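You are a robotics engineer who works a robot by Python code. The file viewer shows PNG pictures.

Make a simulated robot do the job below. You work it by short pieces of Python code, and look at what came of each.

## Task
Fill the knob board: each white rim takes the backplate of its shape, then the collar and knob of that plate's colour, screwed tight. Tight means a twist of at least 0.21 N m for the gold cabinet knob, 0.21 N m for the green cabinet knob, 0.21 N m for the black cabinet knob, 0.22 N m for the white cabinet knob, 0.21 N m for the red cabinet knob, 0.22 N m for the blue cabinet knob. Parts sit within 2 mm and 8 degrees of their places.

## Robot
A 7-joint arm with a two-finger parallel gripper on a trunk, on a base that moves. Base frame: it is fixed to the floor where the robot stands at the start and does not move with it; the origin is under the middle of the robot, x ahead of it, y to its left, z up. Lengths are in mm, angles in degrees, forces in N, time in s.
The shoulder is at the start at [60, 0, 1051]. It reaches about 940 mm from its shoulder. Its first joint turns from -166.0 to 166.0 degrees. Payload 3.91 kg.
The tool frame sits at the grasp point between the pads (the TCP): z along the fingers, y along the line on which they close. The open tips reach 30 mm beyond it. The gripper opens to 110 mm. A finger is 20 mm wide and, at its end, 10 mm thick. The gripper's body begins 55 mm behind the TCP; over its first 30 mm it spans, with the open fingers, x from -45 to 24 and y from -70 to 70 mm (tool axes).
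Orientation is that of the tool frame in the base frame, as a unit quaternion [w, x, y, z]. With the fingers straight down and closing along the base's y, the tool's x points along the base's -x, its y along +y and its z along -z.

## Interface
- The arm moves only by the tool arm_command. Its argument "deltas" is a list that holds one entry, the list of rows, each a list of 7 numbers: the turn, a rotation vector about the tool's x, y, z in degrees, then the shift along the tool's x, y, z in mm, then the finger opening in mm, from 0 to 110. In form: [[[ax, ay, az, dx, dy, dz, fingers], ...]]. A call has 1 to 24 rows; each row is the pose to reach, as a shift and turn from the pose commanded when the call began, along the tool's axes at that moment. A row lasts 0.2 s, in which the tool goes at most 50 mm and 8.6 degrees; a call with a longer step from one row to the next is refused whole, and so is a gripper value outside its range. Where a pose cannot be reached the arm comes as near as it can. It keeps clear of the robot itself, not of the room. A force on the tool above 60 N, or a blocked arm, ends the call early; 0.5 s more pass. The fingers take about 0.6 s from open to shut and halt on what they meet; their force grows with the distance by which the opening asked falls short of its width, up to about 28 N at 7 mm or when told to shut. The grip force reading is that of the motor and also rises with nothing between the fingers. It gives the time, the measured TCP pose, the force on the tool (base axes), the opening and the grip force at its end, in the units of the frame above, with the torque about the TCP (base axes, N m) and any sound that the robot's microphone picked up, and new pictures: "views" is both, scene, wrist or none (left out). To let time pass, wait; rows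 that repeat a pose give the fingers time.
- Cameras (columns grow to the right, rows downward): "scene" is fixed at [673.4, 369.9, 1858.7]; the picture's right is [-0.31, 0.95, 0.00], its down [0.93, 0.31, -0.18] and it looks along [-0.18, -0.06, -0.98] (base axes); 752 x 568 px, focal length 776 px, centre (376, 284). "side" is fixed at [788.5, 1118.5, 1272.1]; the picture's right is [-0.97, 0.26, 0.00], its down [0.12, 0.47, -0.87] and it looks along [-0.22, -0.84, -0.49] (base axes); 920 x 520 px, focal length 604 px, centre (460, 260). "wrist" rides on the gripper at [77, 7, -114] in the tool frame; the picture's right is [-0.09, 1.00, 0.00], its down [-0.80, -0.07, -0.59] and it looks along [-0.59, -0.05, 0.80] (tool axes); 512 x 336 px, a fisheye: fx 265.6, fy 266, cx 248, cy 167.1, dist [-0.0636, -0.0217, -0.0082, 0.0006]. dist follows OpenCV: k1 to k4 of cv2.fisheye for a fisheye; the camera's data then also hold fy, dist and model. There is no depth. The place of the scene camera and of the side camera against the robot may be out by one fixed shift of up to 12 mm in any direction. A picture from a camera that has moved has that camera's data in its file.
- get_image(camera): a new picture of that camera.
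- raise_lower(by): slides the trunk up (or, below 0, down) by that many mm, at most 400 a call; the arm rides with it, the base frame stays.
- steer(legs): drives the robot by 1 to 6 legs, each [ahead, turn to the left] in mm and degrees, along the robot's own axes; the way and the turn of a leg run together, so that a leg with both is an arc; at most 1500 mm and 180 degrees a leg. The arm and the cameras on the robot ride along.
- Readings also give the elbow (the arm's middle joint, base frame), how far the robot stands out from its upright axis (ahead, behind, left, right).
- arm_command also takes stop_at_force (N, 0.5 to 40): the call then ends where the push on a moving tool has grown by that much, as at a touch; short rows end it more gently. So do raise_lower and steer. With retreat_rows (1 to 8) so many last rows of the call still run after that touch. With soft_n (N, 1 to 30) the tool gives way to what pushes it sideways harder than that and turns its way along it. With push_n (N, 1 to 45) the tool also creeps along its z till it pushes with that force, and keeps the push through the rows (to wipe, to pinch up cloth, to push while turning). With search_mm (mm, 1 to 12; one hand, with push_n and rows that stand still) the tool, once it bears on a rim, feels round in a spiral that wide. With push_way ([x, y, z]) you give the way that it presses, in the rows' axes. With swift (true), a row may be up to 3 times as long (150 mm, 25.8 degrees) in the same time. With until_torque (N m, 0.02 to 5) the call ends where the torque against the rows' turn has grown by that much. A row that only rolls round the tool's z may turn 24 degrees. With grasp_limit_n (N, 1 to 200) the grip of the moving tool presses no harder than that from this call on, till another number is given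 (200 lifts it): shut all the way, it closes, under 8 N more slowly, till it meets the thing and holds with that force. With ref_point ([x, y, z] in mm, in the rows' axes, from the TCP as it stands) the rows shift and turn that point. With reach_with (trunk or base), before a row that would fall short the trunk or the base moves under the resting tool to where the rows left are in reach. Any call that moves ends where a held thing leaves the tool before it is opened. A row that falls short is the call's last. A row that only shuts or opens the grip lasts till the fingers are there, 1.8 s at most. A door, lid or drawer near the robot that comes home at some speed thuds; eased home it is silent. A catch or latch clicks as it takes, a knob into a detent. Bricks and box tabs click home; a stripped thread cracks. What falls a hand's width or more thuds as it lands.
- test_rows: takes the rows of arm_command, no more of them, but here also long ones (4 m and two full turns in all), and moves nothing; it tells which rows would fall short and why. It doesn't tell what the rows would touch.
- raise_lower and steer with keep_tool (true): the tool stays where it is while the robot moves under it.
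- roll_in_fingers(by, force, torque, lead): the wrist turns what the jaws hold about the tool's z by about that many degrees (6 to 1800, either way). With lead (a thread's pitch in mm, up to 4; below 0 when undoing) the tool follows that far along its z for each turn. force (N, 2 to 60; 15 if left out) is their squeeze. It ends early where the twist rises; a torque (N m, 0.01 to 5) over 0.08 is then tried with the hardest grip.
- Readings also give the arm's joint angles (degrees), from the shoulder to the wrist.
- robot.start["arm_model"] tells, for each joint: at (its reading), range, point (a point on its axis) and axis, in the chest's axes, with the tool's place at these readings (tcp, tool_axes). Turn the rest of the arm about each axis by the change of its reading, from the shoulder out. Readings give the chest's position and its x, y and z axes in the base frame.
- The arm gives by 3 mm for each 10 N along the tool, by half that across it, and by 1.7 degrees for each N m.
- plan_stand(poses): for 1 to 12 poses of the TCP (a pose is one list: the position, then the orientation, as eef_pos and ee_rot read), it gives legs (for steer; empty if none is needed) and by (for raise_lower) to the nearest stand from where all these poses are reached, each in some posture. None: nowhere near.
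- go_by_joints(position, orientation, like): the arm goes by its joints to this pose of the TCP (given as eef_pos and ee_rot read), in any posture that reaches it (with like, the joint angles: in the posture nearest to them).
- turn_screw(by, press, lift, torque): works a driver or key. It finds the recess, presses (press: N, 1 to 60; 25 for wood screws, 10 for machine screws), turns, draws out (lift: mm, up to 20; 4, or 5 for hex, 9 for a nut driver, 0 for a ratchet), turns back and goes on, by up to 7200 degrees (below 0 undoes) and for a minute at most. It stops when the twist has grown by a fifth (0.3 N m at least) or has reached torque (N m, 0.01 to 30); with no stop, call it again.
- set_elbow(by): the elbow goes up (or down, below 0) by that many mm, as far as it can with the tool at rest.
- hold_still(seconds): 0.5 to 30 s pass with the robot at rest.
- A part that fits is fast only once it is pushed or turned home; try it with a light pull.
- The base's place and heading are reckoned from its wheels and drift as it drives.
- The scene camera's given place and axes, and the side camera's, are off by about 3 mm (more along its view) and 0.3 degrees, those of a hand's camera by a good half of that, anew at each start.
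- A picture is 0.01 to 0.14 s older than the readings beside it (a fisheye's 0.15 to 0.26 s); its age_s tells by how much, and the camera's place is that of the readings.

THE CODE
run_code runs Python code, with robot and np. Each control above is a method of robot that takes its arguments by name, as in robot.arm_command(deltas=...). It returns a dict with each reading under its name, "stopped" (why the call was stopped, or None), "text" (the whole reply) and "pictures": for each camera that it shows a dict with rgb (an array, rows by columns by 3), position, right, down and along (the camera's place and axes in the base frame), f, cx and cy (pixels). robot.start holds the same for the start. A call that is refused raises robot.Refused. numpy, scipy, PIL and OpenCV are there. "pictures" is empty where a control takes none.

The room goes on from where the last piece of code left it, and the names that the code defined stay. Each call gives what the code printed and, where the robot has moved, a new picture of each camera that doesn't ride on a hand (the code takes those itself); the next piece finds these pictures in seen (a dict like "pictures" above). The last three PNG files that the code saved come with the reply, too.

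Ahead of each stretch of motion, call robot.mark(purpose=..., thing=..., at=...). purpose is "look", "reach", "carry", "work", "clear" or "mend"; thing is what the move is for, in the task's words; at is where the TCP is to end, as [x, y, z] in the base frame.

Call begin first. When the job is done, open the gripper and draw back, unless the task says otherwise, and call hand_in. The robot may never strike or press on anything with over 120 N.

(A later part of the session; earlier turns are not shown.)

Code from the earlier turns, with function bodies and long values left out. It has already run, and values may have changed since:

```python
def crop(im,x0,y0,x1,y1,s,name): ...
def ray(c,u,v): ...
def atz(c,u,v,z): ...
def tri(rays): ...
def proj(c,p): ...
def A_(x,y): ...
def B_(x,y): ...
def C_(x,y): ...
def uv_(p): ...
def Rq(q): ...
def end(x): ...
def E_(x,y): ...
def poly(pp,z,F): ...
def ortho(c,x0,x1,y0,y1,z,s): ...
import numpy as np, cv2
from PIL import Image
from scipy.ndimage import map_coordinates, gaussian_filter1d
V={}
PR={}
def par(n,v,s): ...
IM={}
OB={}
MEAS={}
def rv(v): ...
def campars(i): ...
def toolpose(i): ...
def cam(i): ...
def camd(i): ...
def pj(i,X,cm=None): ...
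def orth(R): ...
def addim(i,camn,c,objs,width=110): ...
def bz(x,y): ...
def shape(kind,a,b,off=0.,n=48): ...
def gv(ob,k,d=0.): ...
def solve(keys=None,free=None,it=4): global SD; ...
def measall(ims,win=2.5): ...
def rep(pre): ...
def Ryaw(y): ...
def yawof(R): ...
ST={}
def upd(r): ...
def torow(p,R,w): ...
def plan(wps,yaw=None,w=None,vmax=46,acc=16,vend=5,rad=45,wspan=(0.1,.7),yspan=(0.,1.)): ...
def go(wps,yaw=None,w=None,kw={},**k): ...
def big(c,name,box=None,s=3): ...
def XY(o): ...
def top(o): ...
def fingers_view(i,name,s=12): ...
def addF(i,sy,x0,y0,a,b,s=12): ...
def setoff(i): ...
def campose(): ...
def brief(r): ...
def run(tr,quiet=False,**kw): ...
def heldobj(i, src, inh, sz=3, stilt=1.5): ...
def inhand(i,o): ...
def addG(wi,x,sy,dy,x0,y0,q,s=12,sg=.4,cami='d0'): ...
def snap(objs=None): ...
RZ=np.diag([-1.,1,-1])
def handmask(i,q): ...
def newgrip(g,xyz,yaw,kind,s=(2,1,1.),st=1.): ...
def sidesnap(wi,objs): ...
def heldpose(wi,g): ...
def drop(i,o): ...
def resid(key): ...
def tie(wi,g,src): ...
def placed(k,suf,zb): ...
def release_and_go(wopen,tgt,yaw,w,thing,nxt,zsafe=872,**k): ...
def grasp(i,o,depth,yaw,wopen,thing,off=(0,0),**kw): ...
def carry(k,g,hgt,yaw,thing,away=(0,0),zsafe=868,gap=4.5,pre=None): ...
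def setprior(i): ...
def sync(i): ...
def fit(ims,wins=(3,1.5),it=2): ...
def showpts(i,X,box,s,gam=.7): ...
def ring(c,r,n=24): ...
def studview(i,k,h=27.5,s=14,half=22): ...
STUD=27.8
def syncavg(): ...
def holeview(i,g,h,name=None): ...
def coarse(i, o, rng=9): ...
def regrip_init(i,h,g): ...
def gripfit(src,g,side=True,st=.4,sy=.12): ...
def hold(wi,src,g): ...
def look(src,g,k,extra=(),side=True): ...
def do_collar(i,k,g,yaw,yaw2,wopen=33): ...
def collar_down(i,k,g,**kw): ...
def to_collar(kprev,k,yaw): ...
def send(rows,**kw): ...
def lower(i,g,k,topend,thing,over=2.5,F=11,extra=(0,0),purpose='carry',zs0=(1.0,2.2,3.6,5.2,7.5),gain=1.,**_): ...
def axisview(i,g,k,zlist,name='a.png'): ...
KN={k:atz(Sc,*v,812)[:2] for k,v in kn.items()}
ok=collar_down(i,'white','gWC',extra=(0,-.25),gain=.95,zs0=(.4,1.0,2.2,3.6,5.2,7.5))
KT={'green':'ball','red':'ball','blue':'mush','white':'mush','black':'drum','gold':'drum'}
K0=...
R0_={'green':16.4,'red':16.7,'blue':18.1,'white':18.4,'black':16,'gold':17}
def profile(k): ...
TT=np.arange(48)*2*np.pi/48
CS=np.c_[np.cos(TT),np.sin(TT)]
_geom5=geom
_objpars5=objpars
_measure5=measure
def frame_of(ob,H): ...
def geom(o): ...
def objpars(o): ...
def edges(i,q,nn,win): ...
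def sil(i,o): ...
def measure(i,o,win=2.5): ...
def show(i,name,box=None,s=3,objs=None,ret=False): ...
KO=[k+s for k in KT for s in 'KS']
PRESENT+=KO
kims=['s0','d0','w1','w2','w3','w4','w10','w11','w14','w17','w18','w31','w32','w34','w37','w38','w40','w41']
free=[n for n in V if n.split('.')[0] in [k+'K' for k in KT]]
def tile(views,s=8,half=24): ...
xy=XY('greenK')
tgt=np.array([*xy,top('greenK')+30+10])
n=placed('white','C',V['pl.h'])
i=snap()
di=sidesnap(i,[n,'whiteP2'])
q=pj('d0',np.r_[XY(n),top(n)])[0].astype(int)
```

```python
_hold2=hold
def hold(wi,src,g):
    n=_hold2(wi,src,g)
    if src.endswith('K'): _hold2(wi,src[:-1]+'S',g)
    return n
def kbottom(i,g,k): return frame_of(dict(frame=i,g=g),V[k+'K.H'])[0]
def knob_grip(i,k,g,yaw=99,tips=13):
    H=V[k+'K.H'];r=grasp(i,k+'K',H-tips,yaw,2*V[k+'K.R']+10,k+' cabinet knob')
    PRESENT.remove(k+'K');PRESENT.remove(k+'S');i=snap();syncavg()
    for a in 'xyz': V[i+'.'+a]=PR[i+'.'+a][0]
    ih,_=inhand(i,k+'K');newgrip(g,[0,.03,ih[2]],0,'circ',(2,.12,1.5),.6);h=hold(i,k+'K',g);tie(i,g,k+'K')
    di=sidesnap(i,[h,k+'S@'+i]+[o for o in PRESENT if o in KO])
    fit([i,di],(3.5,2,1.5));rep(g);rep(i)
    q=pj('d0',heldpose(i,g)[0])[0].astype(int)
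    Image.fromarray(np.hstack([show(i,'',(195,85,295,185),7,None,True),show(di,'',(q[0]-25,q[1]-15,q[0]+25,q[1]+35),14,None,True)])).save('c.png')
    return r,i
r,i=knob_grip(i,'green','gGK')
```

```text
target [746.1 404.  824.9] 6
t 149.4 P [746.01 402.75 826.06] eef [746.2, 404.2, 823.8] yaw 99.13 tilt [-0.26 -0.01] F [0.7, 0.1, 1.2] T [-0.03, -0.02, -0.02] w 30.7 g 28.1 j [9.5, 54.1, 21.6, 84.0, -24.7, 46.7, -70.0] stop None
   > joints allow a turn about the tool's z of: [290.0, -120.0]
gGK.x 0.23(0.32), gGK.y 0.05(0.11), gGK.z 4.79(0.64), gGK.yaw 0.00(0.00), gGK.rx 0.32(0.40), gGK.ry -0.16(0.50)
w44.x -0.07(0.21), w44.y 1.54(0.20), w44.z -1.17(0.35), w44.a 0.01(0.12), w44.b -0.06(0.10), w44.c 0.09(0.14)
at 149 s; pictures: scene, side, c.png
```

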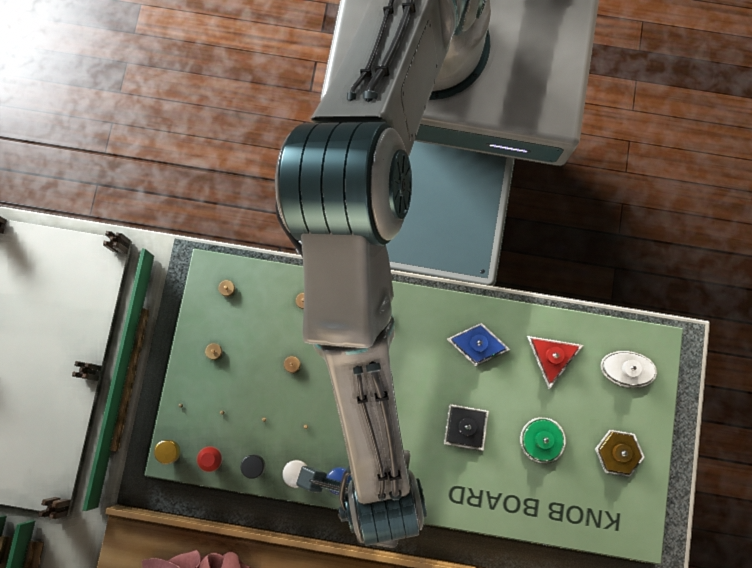

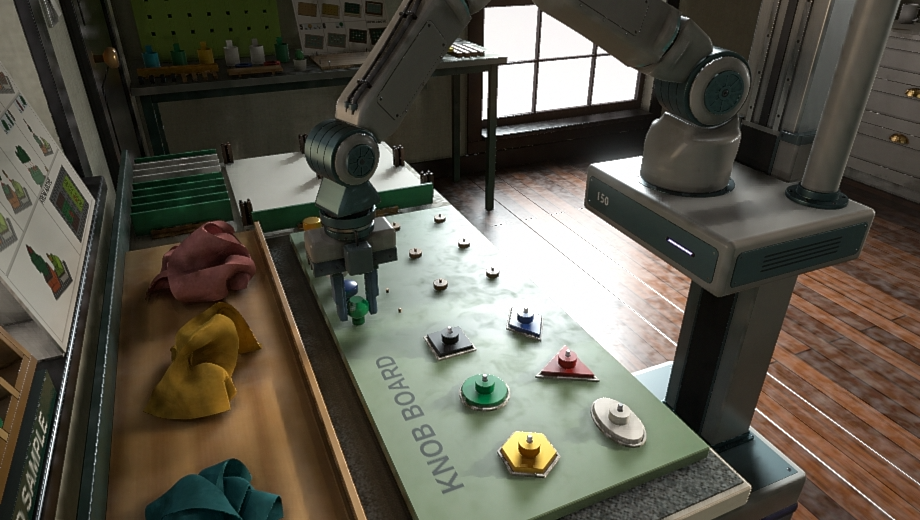

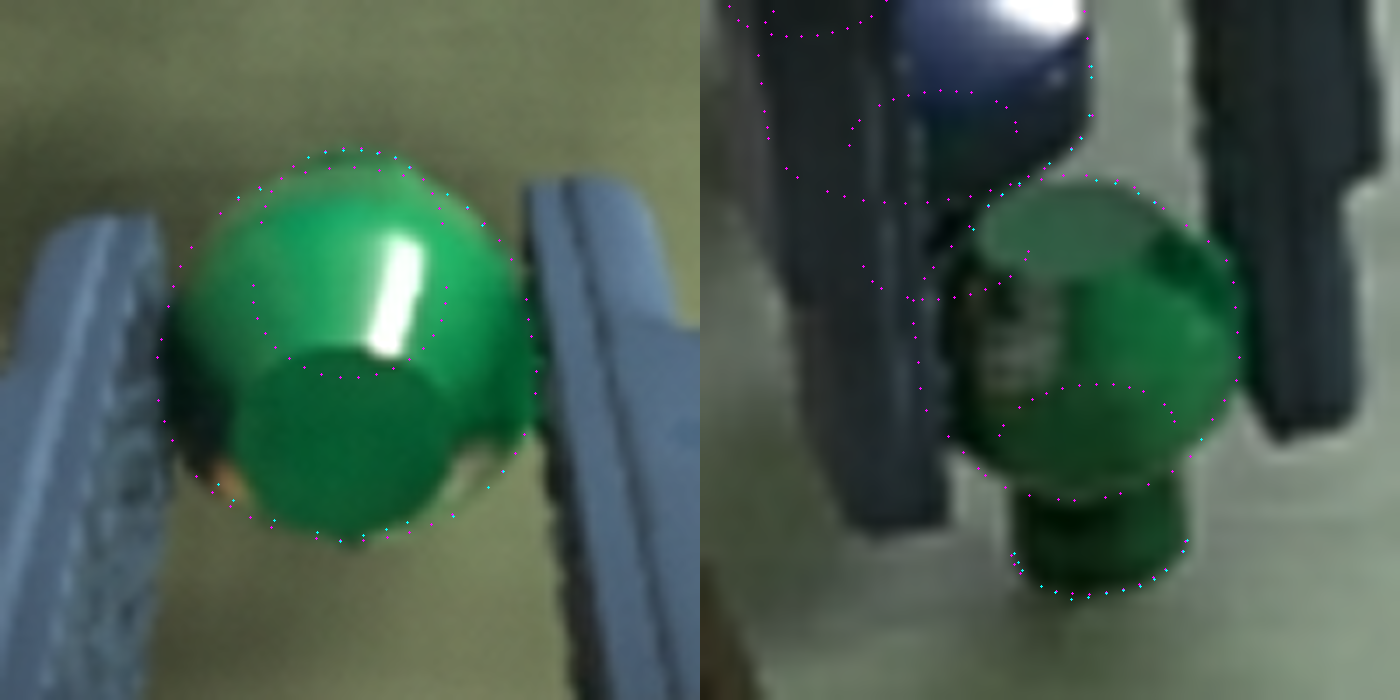

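```python
def knob_look(k,g):
    i=snap();h=hold(i,k+'K',g);di=sidesnap(i,[h,k+'S@'+i,k+'P2',k+'C2'])
    fit([i,di],(3,1.5));b=kbottom(i,g,k);c=XY(k+'R');zb=bz(*c)
    rep(g);rep(i);print('stud',c.round(2),'collar',XY(k+'C2').round(2),'to stud',(c-b[:2]).round(2),'tool',(ST['R'].T@np.r_[c-b[:2],0]).round(2),'bottom over board %.1f'%(b[2]-zb))
    q=pj('d0',b)[0].astype(int)
    Image.fromarray(np.hstack([show(i,'',(185,55,305,180),6,None,True),show(di,'',(q[0]-30,q[1]-40,q[0]+30,q[1]+35),10,None,True)])).save('b.png')
    X=[(ring(b,V[k+'K.rs'],40),(255,0,0)),(ring([*c,zb+19],3),(0,255,255)),(ring([*c,zb+27.8],3),(0,255,255)),(ring([b[0],b[1],zb+19],3,12),(255,0,255))]
    qw=pj(i,b)[0].astype(int)
    Image.fromarray(np.hstack([showpts(i,X,(qw[0]-26,qw[1]-32,qw[0]+26,qw[1]+20),14),showpts(di,X,(q[0]-26,q[1]-26,q[0]+26,q[1]+26),14)])).save('c.png')
    return i
r=carry('green','gGK',V['greenK.H'],100,'green cabinet knob',gap=3.0)
i=knob_look('green','gGK')
```

```text
rows 11 target [618.9 592.  855.9]
t 152.0 P [620.57 592.06 856.23] eef [620.2, 592.6, 854.8] yaw 99.51 tilt [0.02 0.06] F [0.2, -0.5, -0.1] T [0.0, 0.01, 0.04] w 30.7 g 27.8 j [-10.9, 46.2, 22.4, 94.5, -23.3, 44.0, -47.5] stop None
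   > joints allow a turn about the tool's z of: [280.0, -150.0]
gGK.x 0.17(0.26), gGK.y 0.05(0.10), gGK.z 4.87(0.60), gGK.yaw 0.00(0.00), gGK.rx 0.32(0.35), gGK.ry -0.17(0.45)
w45.x -0.28(0.21), w45.y 0.43(0.22), w45.z -0.72(0.28), w45.a 0.01(0.11), w45.b 0.01(0.10), w45.c -0.02(0.11)
stud [618.93 591.75] collar [618.88 591.63] to stud [-1.05 -0.66] tool [0.48 1.15 0.  ] bottom over board 30.4
at 152 s; pictures: scene, side, b.png, c.png
```

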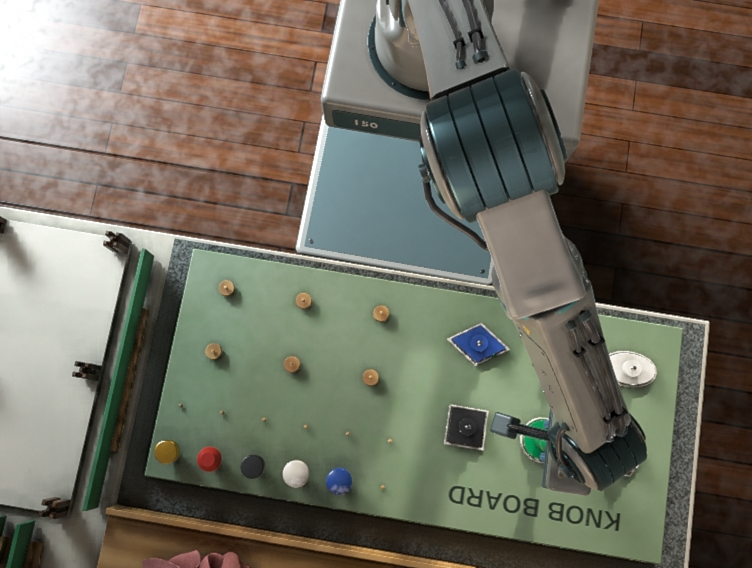

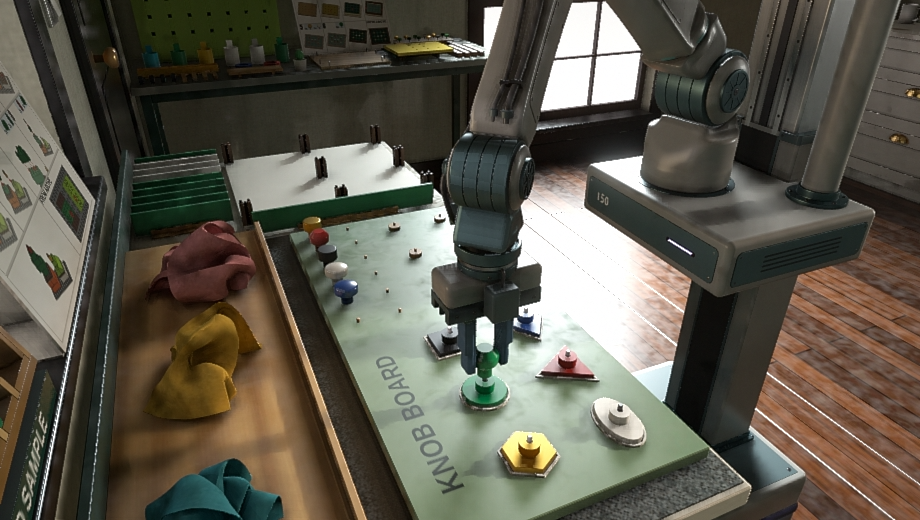

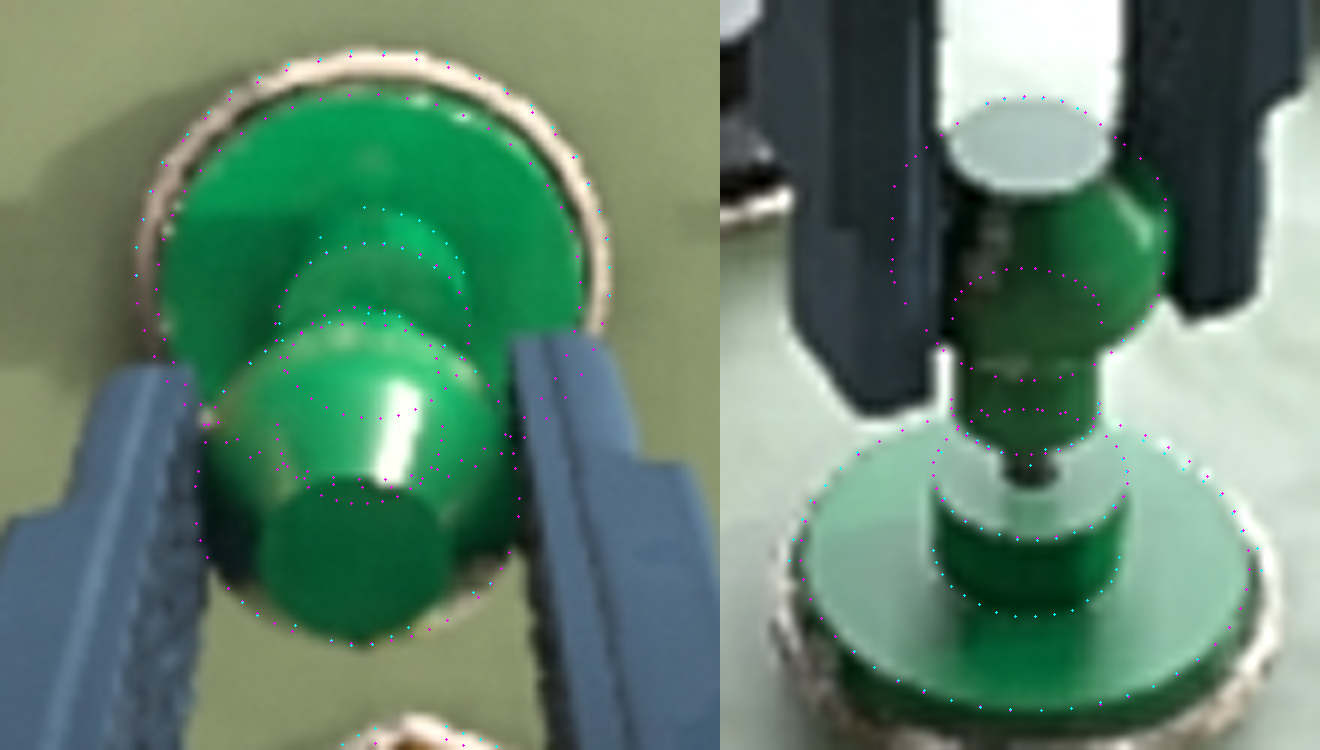

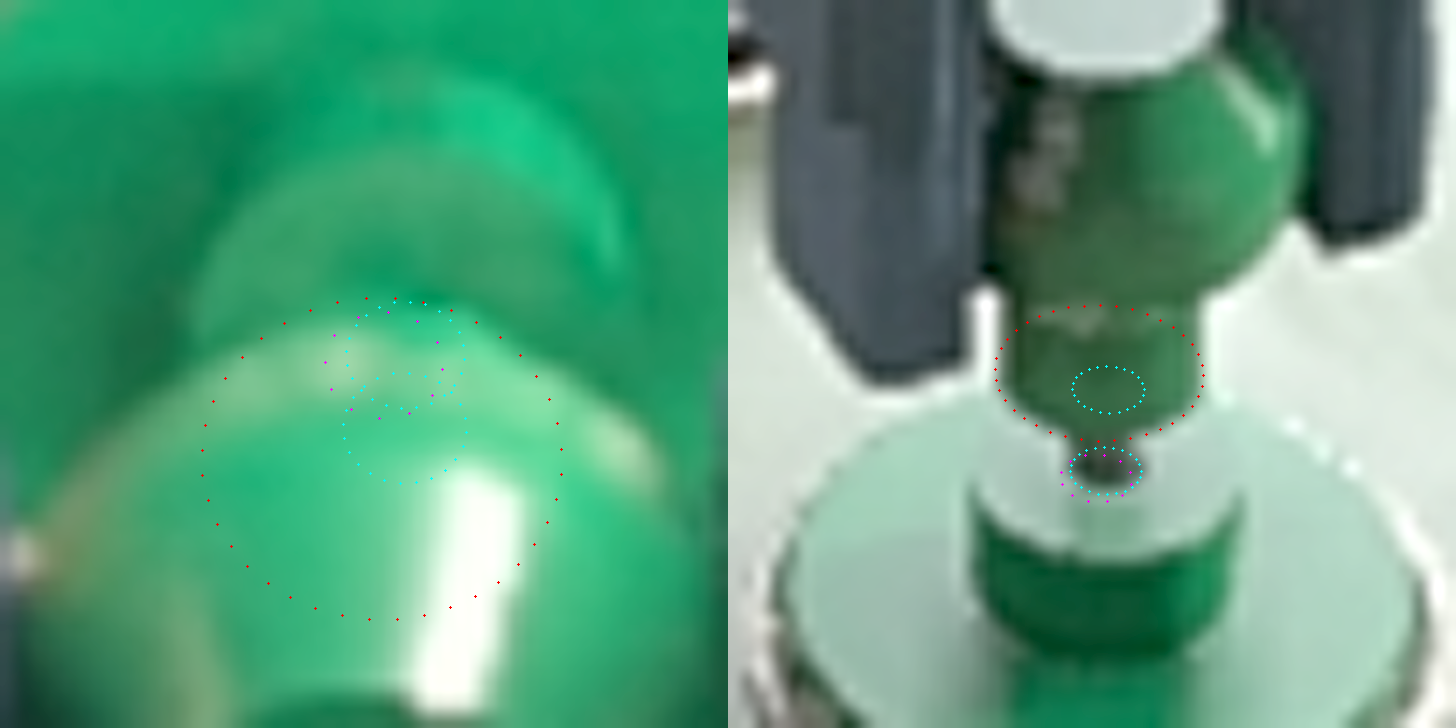

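```python
def knob_down(i,k,g,F=5,extra=(0,0),depth=7):
    b=kbottom(i,g,k);c=XY(k+'R');d=np.r_[c-b[:2],0]*.95+ST['R']@np.array([extra[0],extra[1],0]);gap=b[2]-bz(*c)-STUD
    robot.mark(purpose='carry',thing=k+' cabinet knob',at=[round(c[0]),round(c[1]),round(ST['p'][2]-gap-1.5)])
    zs=[.4,1.2]+list(np.arange(2.4,gap+depth,1.3))
    return send([[0,0,0,*(ST['R'].T@(d-[0,0,z])),0] for z in zs],stop_at_force=F)
r=knob_down(i,'green','gGK')
i=knob_look('green','gGK')
```

```text
t 154.1 P [619.5  592.82 850.22] eef [620.5, 592.2, 848.6] yaw 99.56 tilt [0.16 0.11] F [-1.4, 0.3, -0.2] T [-0.03, -0.08, 0.02] w 30.7 g 28.1 j [-11.1, 46.8, 22.1, 94.8, -23.6, 43.1, -47.2] stop stopped in row 8: the force on the tool changed by as much as was asked; the commanded pose now lies on the row's line, as far along as the tool got
   > joints allow a turn about the tool's z of: [280.0, -150.0]
   > stopped in row 8: the force on the tool changed by as much as was asked; the commanded pose now lies on the row's line, as far along as the tool got
gGK.x 0.09(0.24), gGK.y 0.05(0.10), gGK.z 5.02(0.58), gGK.yaw 0.00(0.00), gGK.rx 0.25(0.32), gGK.ry 0.03(0.41)
w46.x -0.04(0.20), w46.y -0.85(0.21), w46.z -1.68(0.26), w46.a -0.04(0.11), w46.b 0.01(0.10), w46.c -0.04(0.11)
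stud [618.95 591.77] collar [618.93 591.71] to stud [-0.22 -0.14] tool [0.11 0.24 0.  ] bottom over board 23.2
at 154 s; pictures: scene, side, b.png, c.png
```

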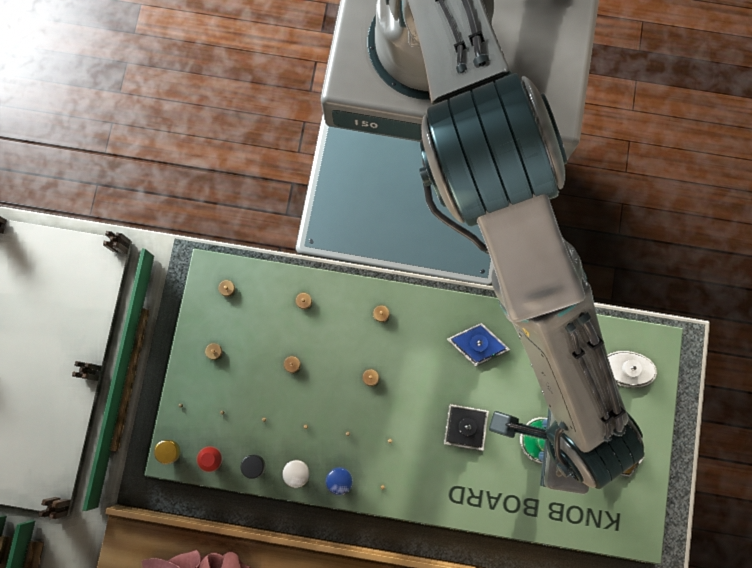

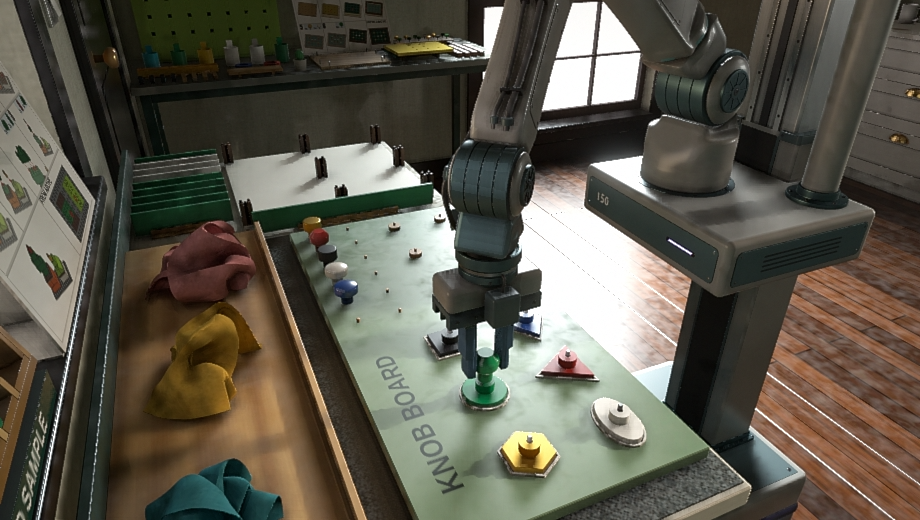

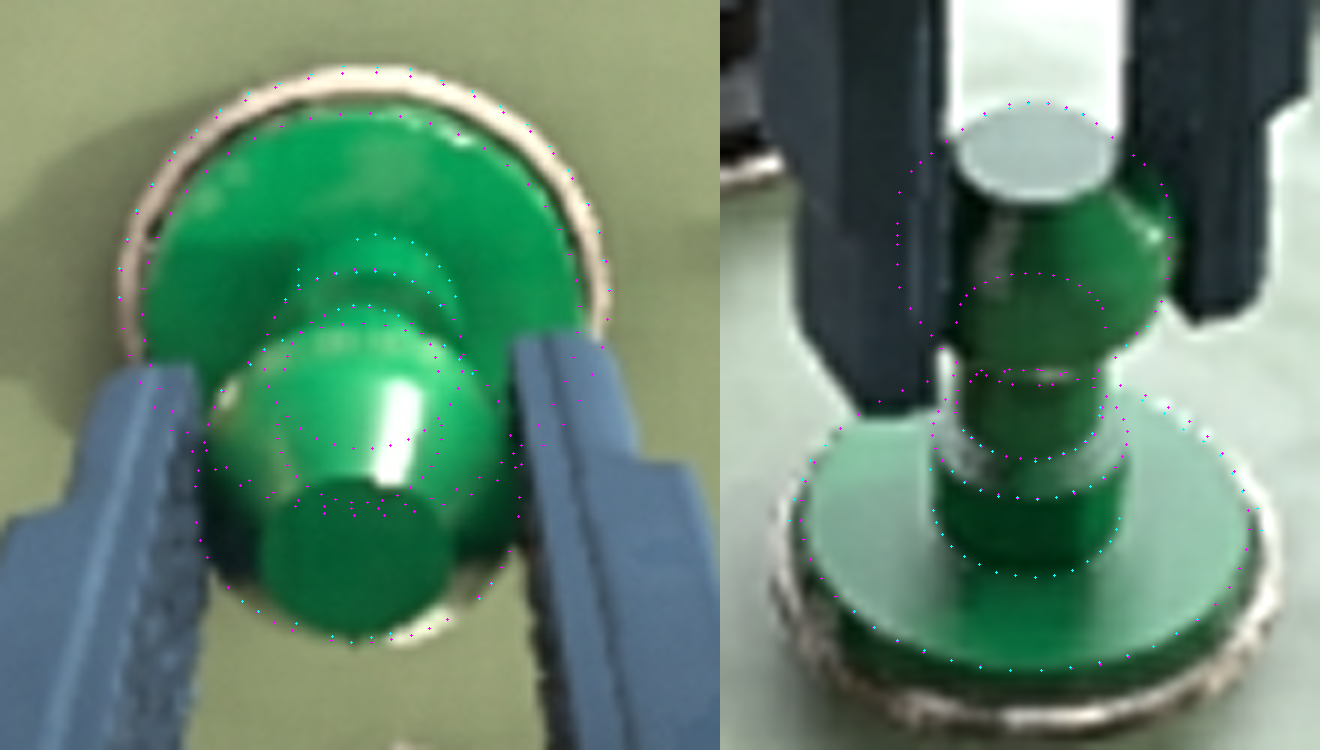

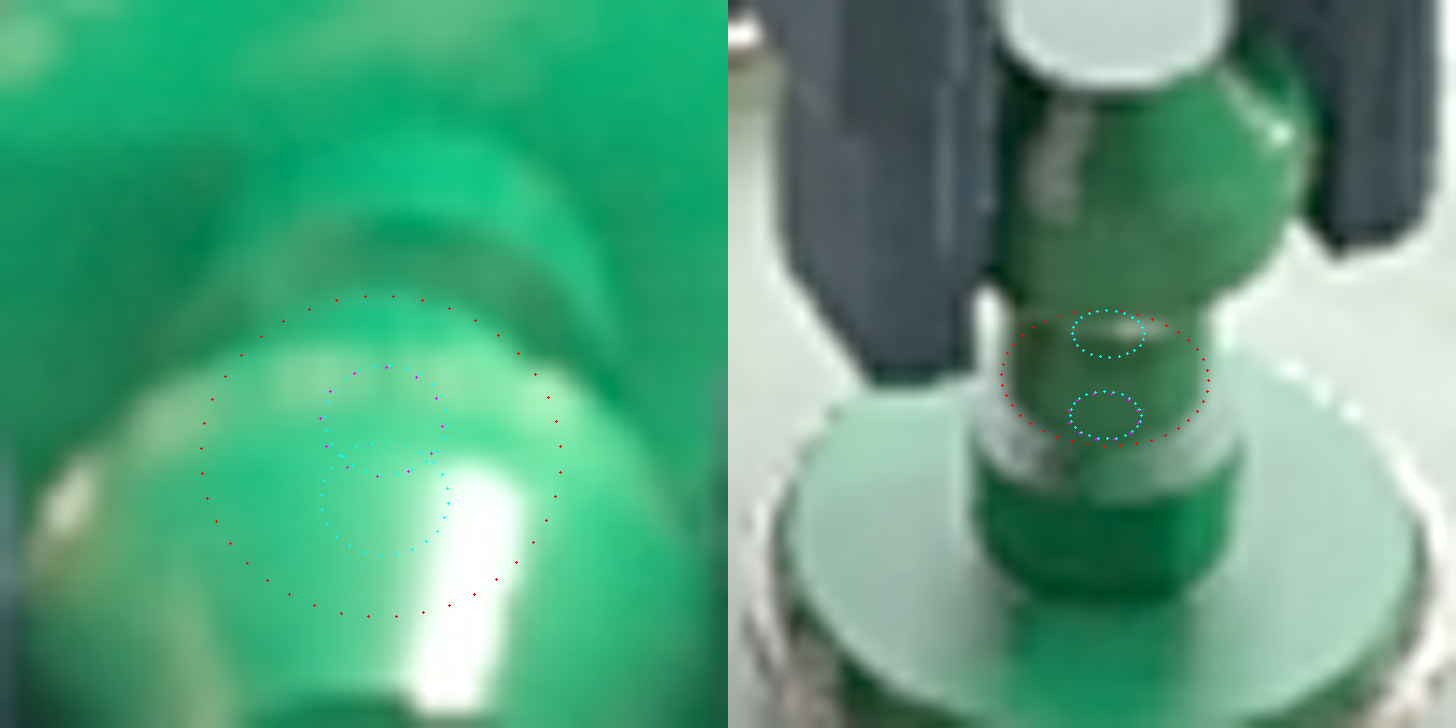

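```python
def turnrows(A,w=0,vmax=23.5,first=12,last=10):
    sg=np.sign(A);A=abs(A);n=int(np.ceil((A-first-last)/vmax));st=[first]+[(A-first-last)/n]*n+[last]
    return [[0,0,sg*a,0,0,0,w] for a in np.cumsum(st)]
rows=turnrows(250)
print(robot.test_rows(deltas=[[[float(x) for x in r_] for r_ in rows]])['text'])
robot.mark(purpose='work',thing='green cabinet knob',at=[619,592,848])
y0=ST['yaw'];ST['yaw']=y0-250
r=send(rows,push_n=4,until_torque=.1)
print(r['text'])
i=knob_look('green','gGK')
```

```text
every row is in reach
t 157.2 P [620.42 591.17 849.74] eef [618.8, 591.6, 848.4] yaw -150.70 tilt [-0.01  0.03] F [-1.3, -0.6, 2.2] T [0.0, 0.05, 0.01] w 30.7 g 28.0 j [-52.2, 51.3, -37.7, 94.8, 40.0, 48.0, 155.8] stop None
   > joints allow a turn about the tool's z of: [30.0, -360.0]
time: 157.2
eef_pos: [618.8, 591.6, 848.4]
ee_rot: [-0.002, 0.967, 0.254, 0.0]
contact_force: [-1.3, -0.6, 2.2]
ft_torque: [0.0, 0.05, 0.01]
width: 30.7
grasp_force: 28.0
joint angles: [-52.2, 51.3, -37.7, 94.8, 40.0, 48.0, 155.8]
elbow: [344.5, 542.7, 1262.0]
joints allow a turn about the tool's z of: [30.0, -360.0]
trunk travel left (down, up): [-496.0, 114.0]
robot x, y, heading: [108.9, 271.5, 8.0]
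stands out: [653.0, 259.0, 319.0, 258.0]
chest position: [107.3, 271.9, 1050.7]
chest axes: [[0.9903, 0.1393, 0.0002], [-0.1393, 0.9903, -0.0002], [-0.0002, 0.0002, 1.0]]
gGK.x 0.14(0.23), gGK.y 0.07(0.10), gGK.z 5.09(0.58), gGK.yaw 0.00(0.00), gGK.rx 0.21(0.32), gGK.ry -0.03(0.40)
w47.x -0.75(0.25), w47.y 0.63(0.23), w47.z -0.56(0.30), w47.a -0.09(0.10), w47.b -0.05(0.11), w47.c 0.11(0.09)
stud [618.94 591.74] collar [618.94 591.68] to stud [-0.96  0.14] tool [-0.77 -0.59 -0.  ] bottom over board 23.8
at 157 s; pictures: scene, side, b.png, c.png
```

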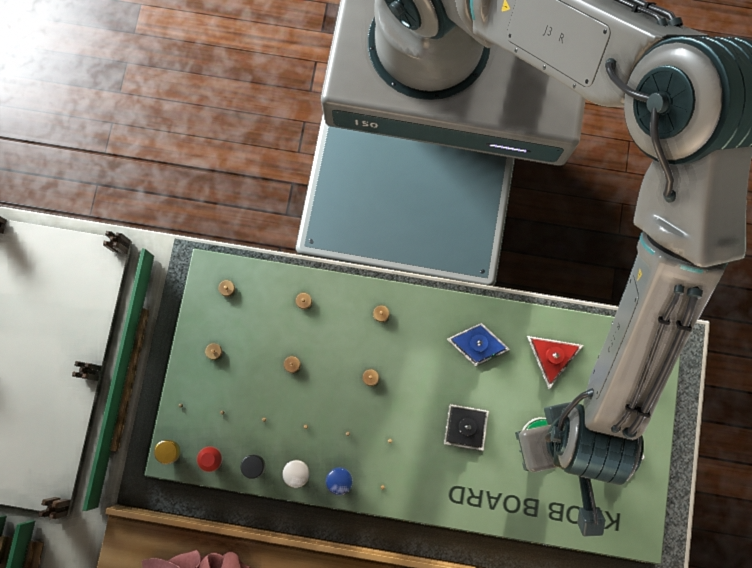

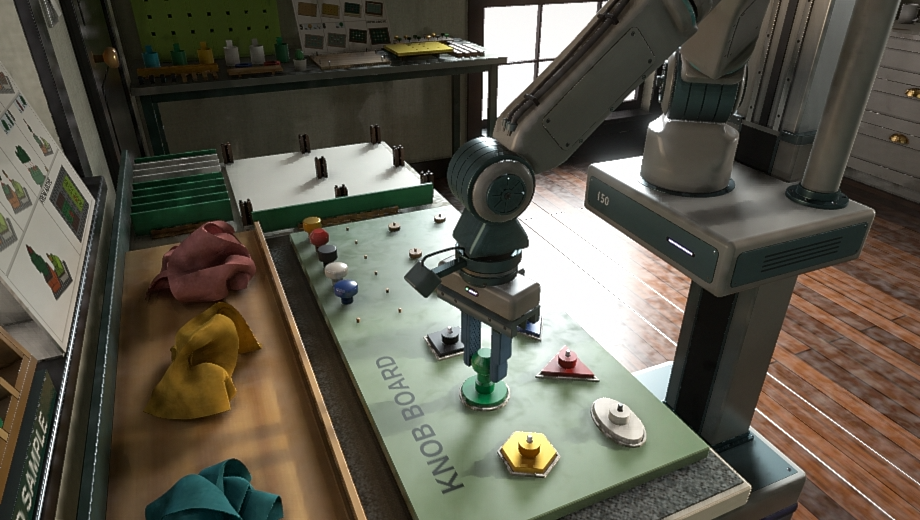

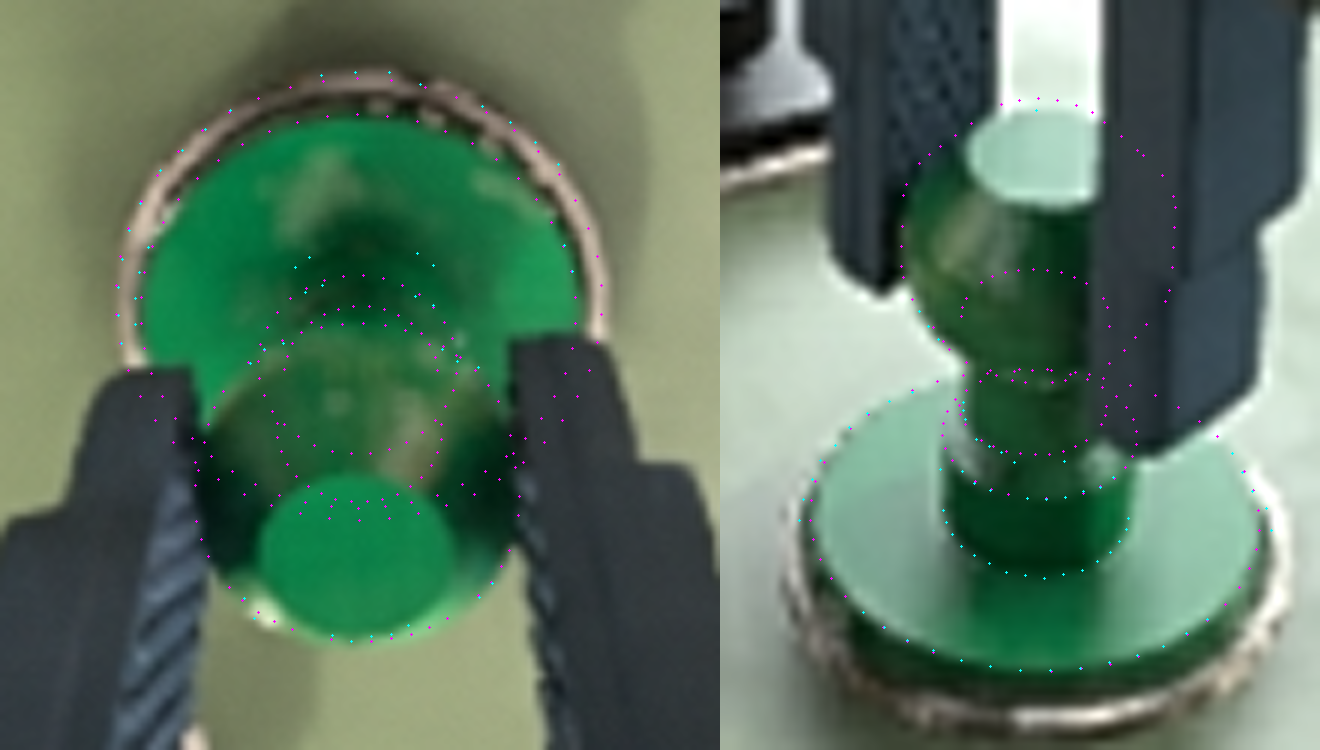

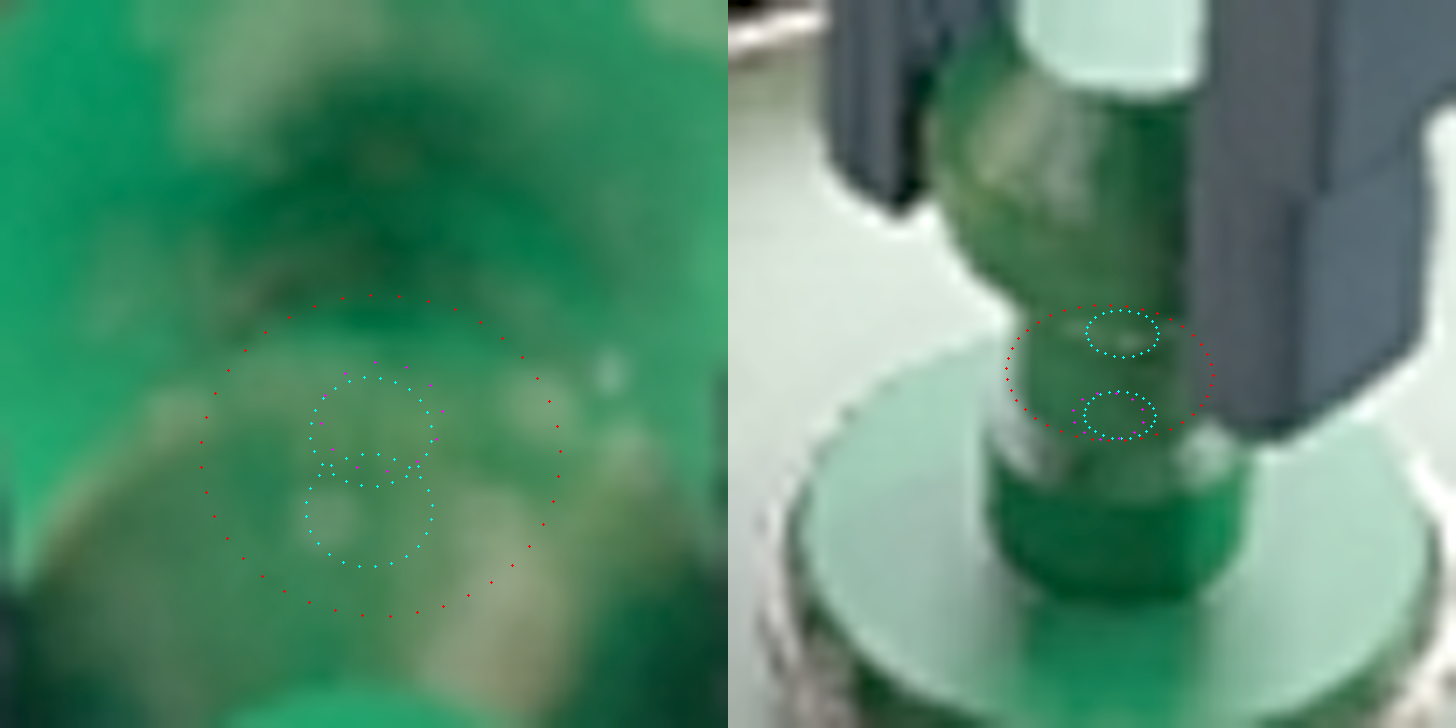

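```python
def turn_back(A,w,shift=(0,0,0)):
    rows=[[0,0,0,0,0,0,w]]+turnrows(-A,w)
    n=len(rows)-1
    for j,row in enumerate(rows[1:]): row[3:6]=list(np.array(shift)*(j+1)/n)
    ST['yaw']+=A
    return send(rows)
r=turn_back(240,39,shift=(0,0,-.6))
r=robot.roll_in_fingers(by=1800,force=15,torque=.30,lead=1.0);print(r['text']);upd(r);campose();ST['wc']=r['width']
big(robot.get_image(camera='side')['pictures']['side'],'a.png',(450,330,520,420),10)
```

```text
t 160.5 P [620.91 592.2  847.77] eef [618.4, 592.0, 847.8] yaw 89.83 tilt [-0.24  0.06] F [0.4, 0.1, 0.1] T [-0.04, -0.01, -0.04] w 38.7 g 0.1 j [-12.8, 46.6, 19.6, 94.6, -21.3, 42.7, -39.2] stop None
   > joints allow a turn about the tool's z of: [270.0, -160.0]
time: 220.2
eef_pos: [619.4, 592.0, 843.2]
ee_rot: [-0.006, 0.987, 0.164, -0.005]
contact_force: [-0.4, -0.8, -0.3]
mean force: [0.31, -0.14, -0.12]
ft_torque: [-0.01, -0.03, 0.02]
width: 48.2
grasp_force: 0.0
joint angles: [-52.5, 52.3, -38.8, 94.7, 42.4, 48.9, 164.5]
elbow: [344.2, 548.9, 1262.0]
trunk travel left (down, up): [-496.0, 114.0]
robot x, y, heading: [108.9, 271.5, 8.0]
stands out: [655.0, 259.0, 321.0, 258.0]
chest position: [107.5, 271.9, 1050.6]
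chest axes: [[0.9902, 0.1394, -0.0001], [-0.1394, 0.9902, -0.0002], [0.0, 0.0002, 1.0]]
fingers rolled: 1150.0
strokes: 7
at 220 s; pictures: scene, side, a.png
```

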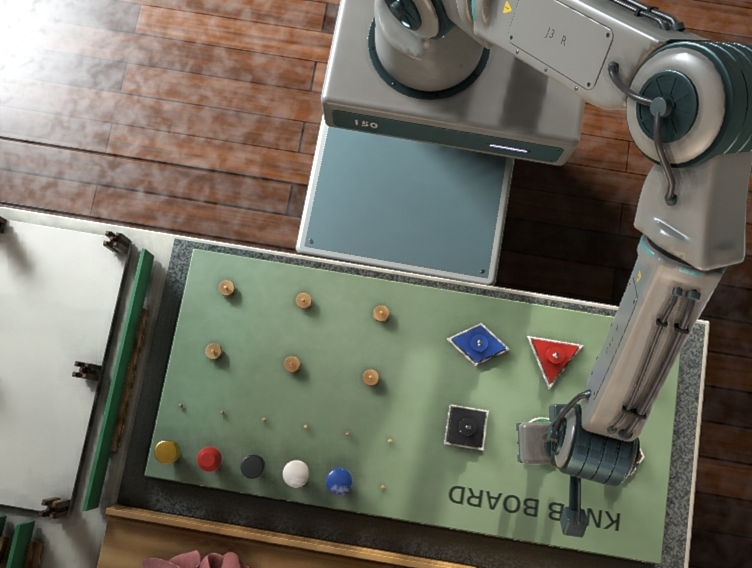

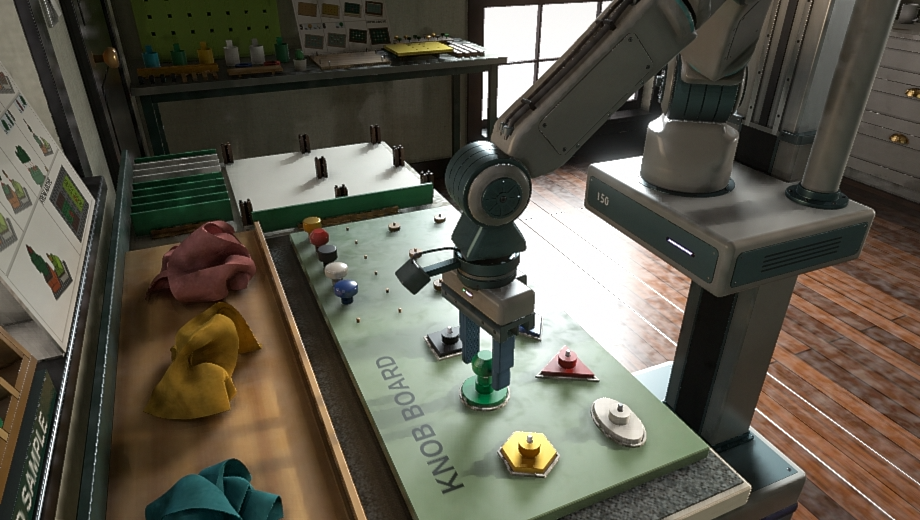

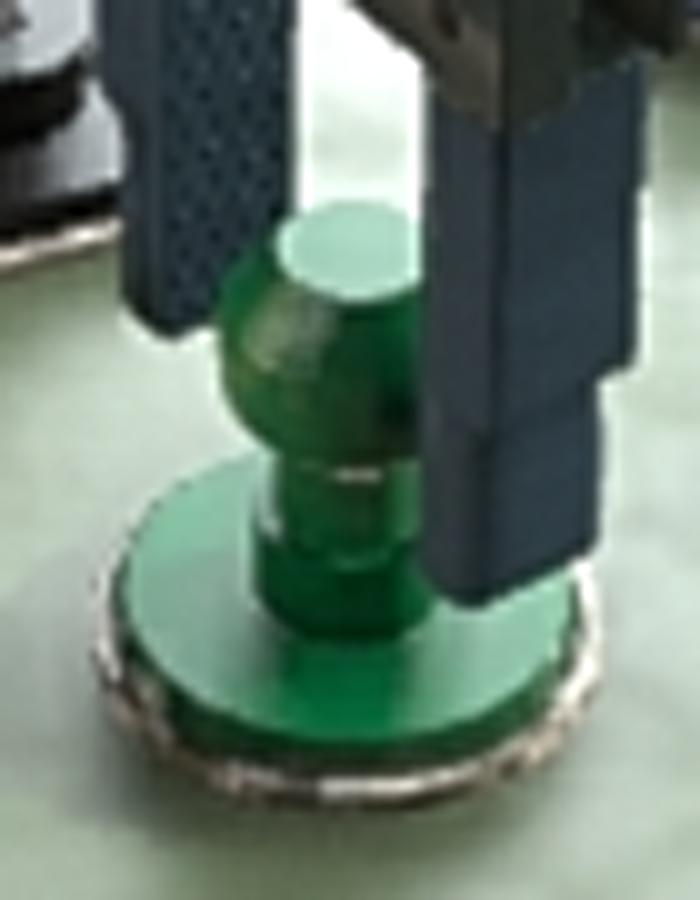

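```python
print(r['stopped'],[k for k in r if k not in robot.start])
ST['yaw']=-161.2
def placed_knob(k,zb):
    n=k+'K2';c=XY(k+'R');par(n+'.x',c[0],.3);par(n+'.y',c[1],.3);par(n+'.zb',zb,2)
    u={a:n+'.'+a for a in('x','y','zb')};OB[n]=dict(OB[k+'K'],**u);OB[k+'S2']=dict(OB[k+'S'],**u);OB[k+'S2']['w']=.5
    return [n,k+'S2']
ko=placed_knob('green',19.3)
i=snap(PRESENT+ko);di=sidesnap(i,ko+['greenP2','greenC2'])
fit([i,di],(2.5,1.5));rep('greenK2');rep('greenC2');rep('c.h');rep('pl.h');rep(i);print(ST['p'],ST['yaw'])
Image.fromarray(np.hstack([show(i,'',(185,55,305,180),6,None,True),show(di,'',(455,340,515,415),10,None,True)])).save('b.png')
```

```text
None ['mean force', 'fingers rolled', 'strokes']
greenK2.x 619.04(0.22), greenK2.y 591.91(0.17), greenK2.zb 18.56(0.41)
greenC2.x 618.90(0.14), greenC2.y 591.66(0.14), greenC2.zb 7.94(0.14), greenC2.yaw 9.10(0.00), greenC2.rx -0.07(0.29), greenC2.ry 0.01(0.29)
c.h 11.47(0.06)
pl.h 7.30(0.07)
w48.x 0.31(0.22), w48.y 0.18(0.18), w48.z -1.68(0.23), w48.a 0.06(0.10), w48.b 0.02(0.11), w48.c 0.05(0.09)
[619.11208578 591.80540448 843.53521414] -161.16361332472874
at 220 s; pictures: b.png
```

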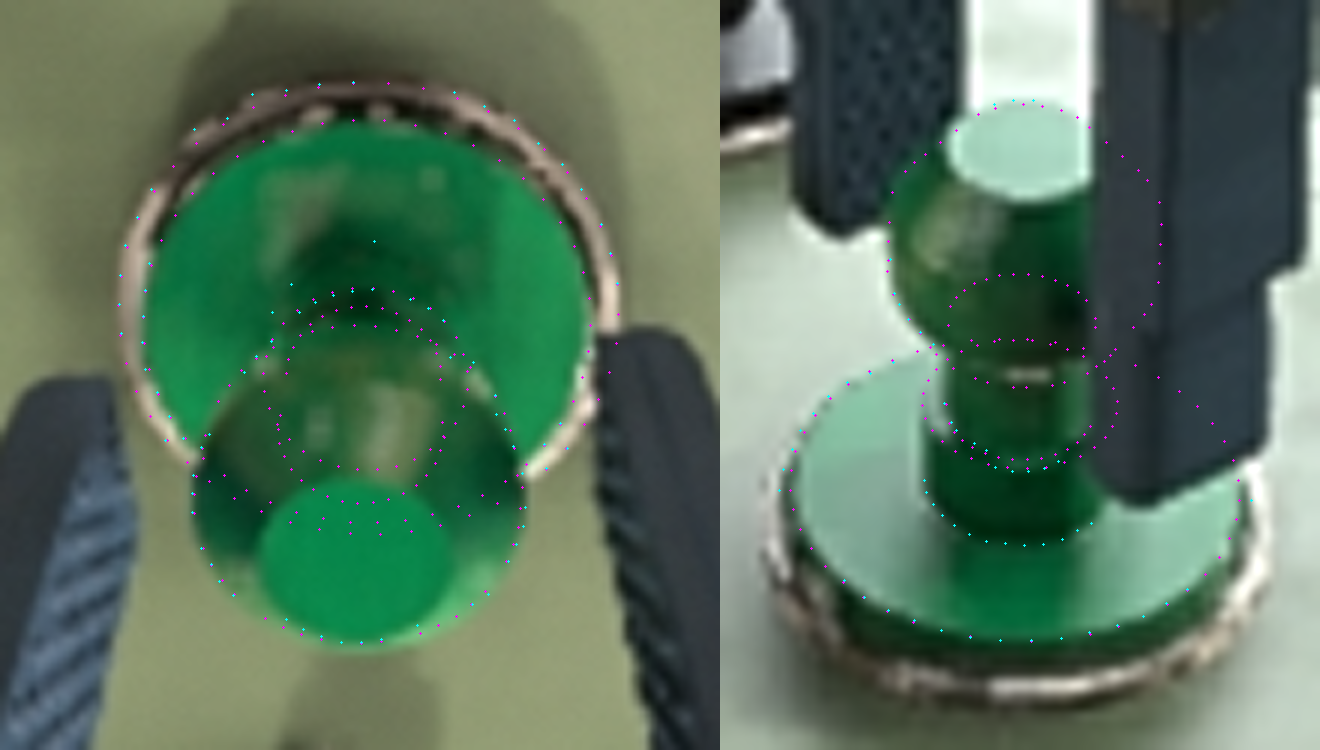

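```python
def swing_back(y1,target,wopen,close=True,**kw):
    # open-handed turn to yaw y1, ending upright on the knob's axis, then shut
    y0=ST['yaw'];A=y1-y0;n=int(np.ceil((A-7-10)/23.3));st=np.cumsum([7]+[(A-17)/n]*n+[10]);p0=ST['p'].copy()
    tr=[]
    if ST['w']<wopen-3: robot.arm_command(deltas=[[[0,0,0,0,0,0,float(wopen)]]])
    tr+=[(p0+(np.array(target)-p0)*min(1,a/A*1.5),y0+a,wopen) for a in st]
    if close: tr+=[(np.array(target),y1,0)]
    return run(tr,**kw)
c=XY('greenR')
robot.mark(purpose='work',thing='green cabinet knob',at=[619,592,844])
r=swing_back(60,[c[0],c[1],843.8],40)
rows=[[0,0,a,0,0,0,0] for a in np.arange(8,193,8.)]
y0=ST['yaw'];r=send(rows,until_torque=.08);print('turned',(y0-ST['yaw'])%360)
```

```text
t 223.3 P [619.17 591.23 845.32] eef [618.9, 592.5, 845.1] yaw 60.38 tilt [-0.45  0.12] F [-1.0, -0.8, 0.1] T [-0.02, -0.03, 0.02] w 30.8 g 27.9 j [-17.6, 45.8, 12.8, 94.7, -14.5, 41.4, -14.7] stop None
   > joints allow a turn about the tool's z of: [240.0, -190.0]
t 224.9 P [618.47 592.31 844.54] eef [618.7, 592.7, 845.1] yaw 24.11 tilt [-0.2   0.14] F [0.4, -0.3, 0.3] T [0.03, 0.02, -0.1] w 30.8 g 28.7 j [-23.7, 45.1, 4.1, 94.8, -4.6, 40.5, 14.0] stop stopped in row 6: the torque grew by the amount asked; the commanded pose is now the measured one
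   > joints allow a turn about the tool's z of: [200.0, -230.0]
   > stopped in row 6: the torque grew by the amount asked; the commanded pose is now the measured one
turned 36.27081467352957
at 225 s; pictures: scene, side
```

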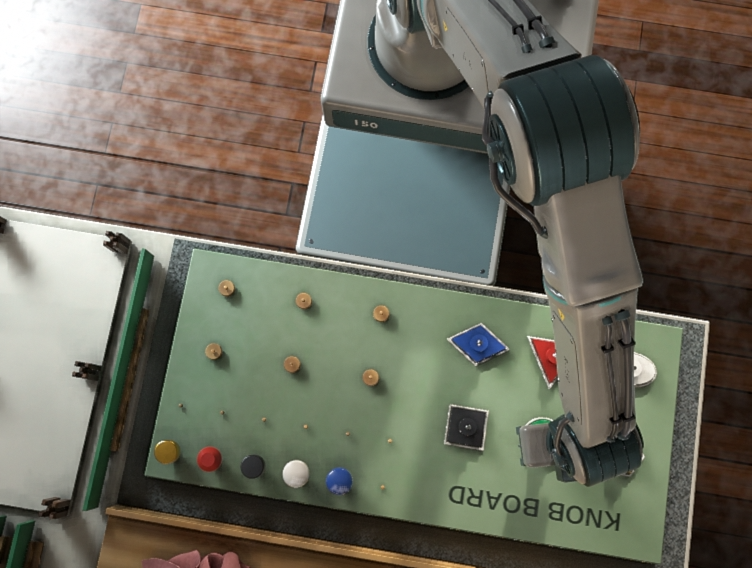

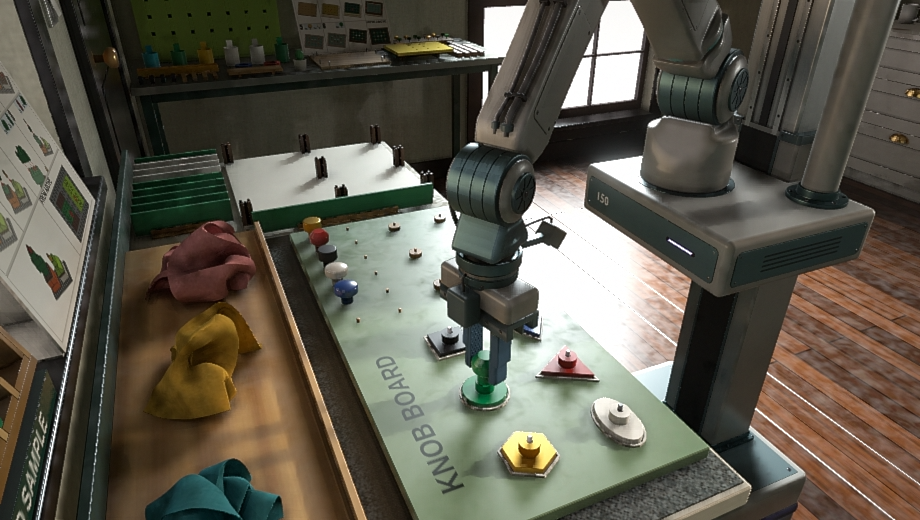

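```python
import inspect
robot.mark(purpose='work',thing='green cabinet knob',at=[619,592,845])
def yawr(r):
    from scipy.spatial.transform import Rotation as Rot
    q=r['ee_rot'];return yawof(Rot.from_quat([q[1],q[2],q[3],q[0]]).as_matrix())
y0=yawr(ST['r']);print(y0)
r=send([[0,0,a,0,0,0,0] for a in np.arange(1,17)*1.5],until_torque=.2)
print(r['text']);print('turned',y0-yawr(r))
```

```text
24.01369598653623
t 229.5 P [619.29 592.58 845.7 ] eef [618.7, 592.9, 845.0] yaw 10.90 tilt [-0.2   0.13] F [0.1, -0.7, 0.4] T [0.04, 0.02, -0.16] w 30.8 g 28.9 j [-26.0, 45.1, 0.9, 94.7, -1.0, 40.5, 24.5] stop stopped in row 10: the torque grew by the amount asked; the commanded pose is now the measured one
   > joints allow a turn about the tool's z of: [190.0, -240.0]
   > stopped in row 10: the torque grew by the amount asked; the commanded pose is now the measured one
time: 229.5
eef_pos: [618.7, 592.9, 845.0]
ee_rot: [-0.002, -0.095, 0.996, -0.002]
contact_force: [0.1, -0.7, 0.4]
ft_torque: [0.04, 0.02, -0.16]
width: 30.8
grasp_force: 28.9
joint angles: [-26.0, 45.1, 0.9, 94.7, -1.0, 40.5, 24.5]
elbow: [411.4, 448.3, 1290.3]
joints allow a turn about the tool's z of: [190.0, -240.0]
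trunk travel left (down, up): [-496.0, 114.0]
robot x, y, heading: [108.9, 271.5, 8.0]
stands out: [611.0, 259.0, 303.0, 258.0]
chest position: [107.5, 271.8, 1050.6]
chest axes: [[0.9903, 0.1393, 0.0], [-0.1393, 0.9903, -0.0001], [0.0, 0.0001, 1.0]]
stopped in row 10: the torque grew by the amount asked; the commanded pose is now the measured one
turned 13.116294284989802
at 230 s; pictures: scene, side
```

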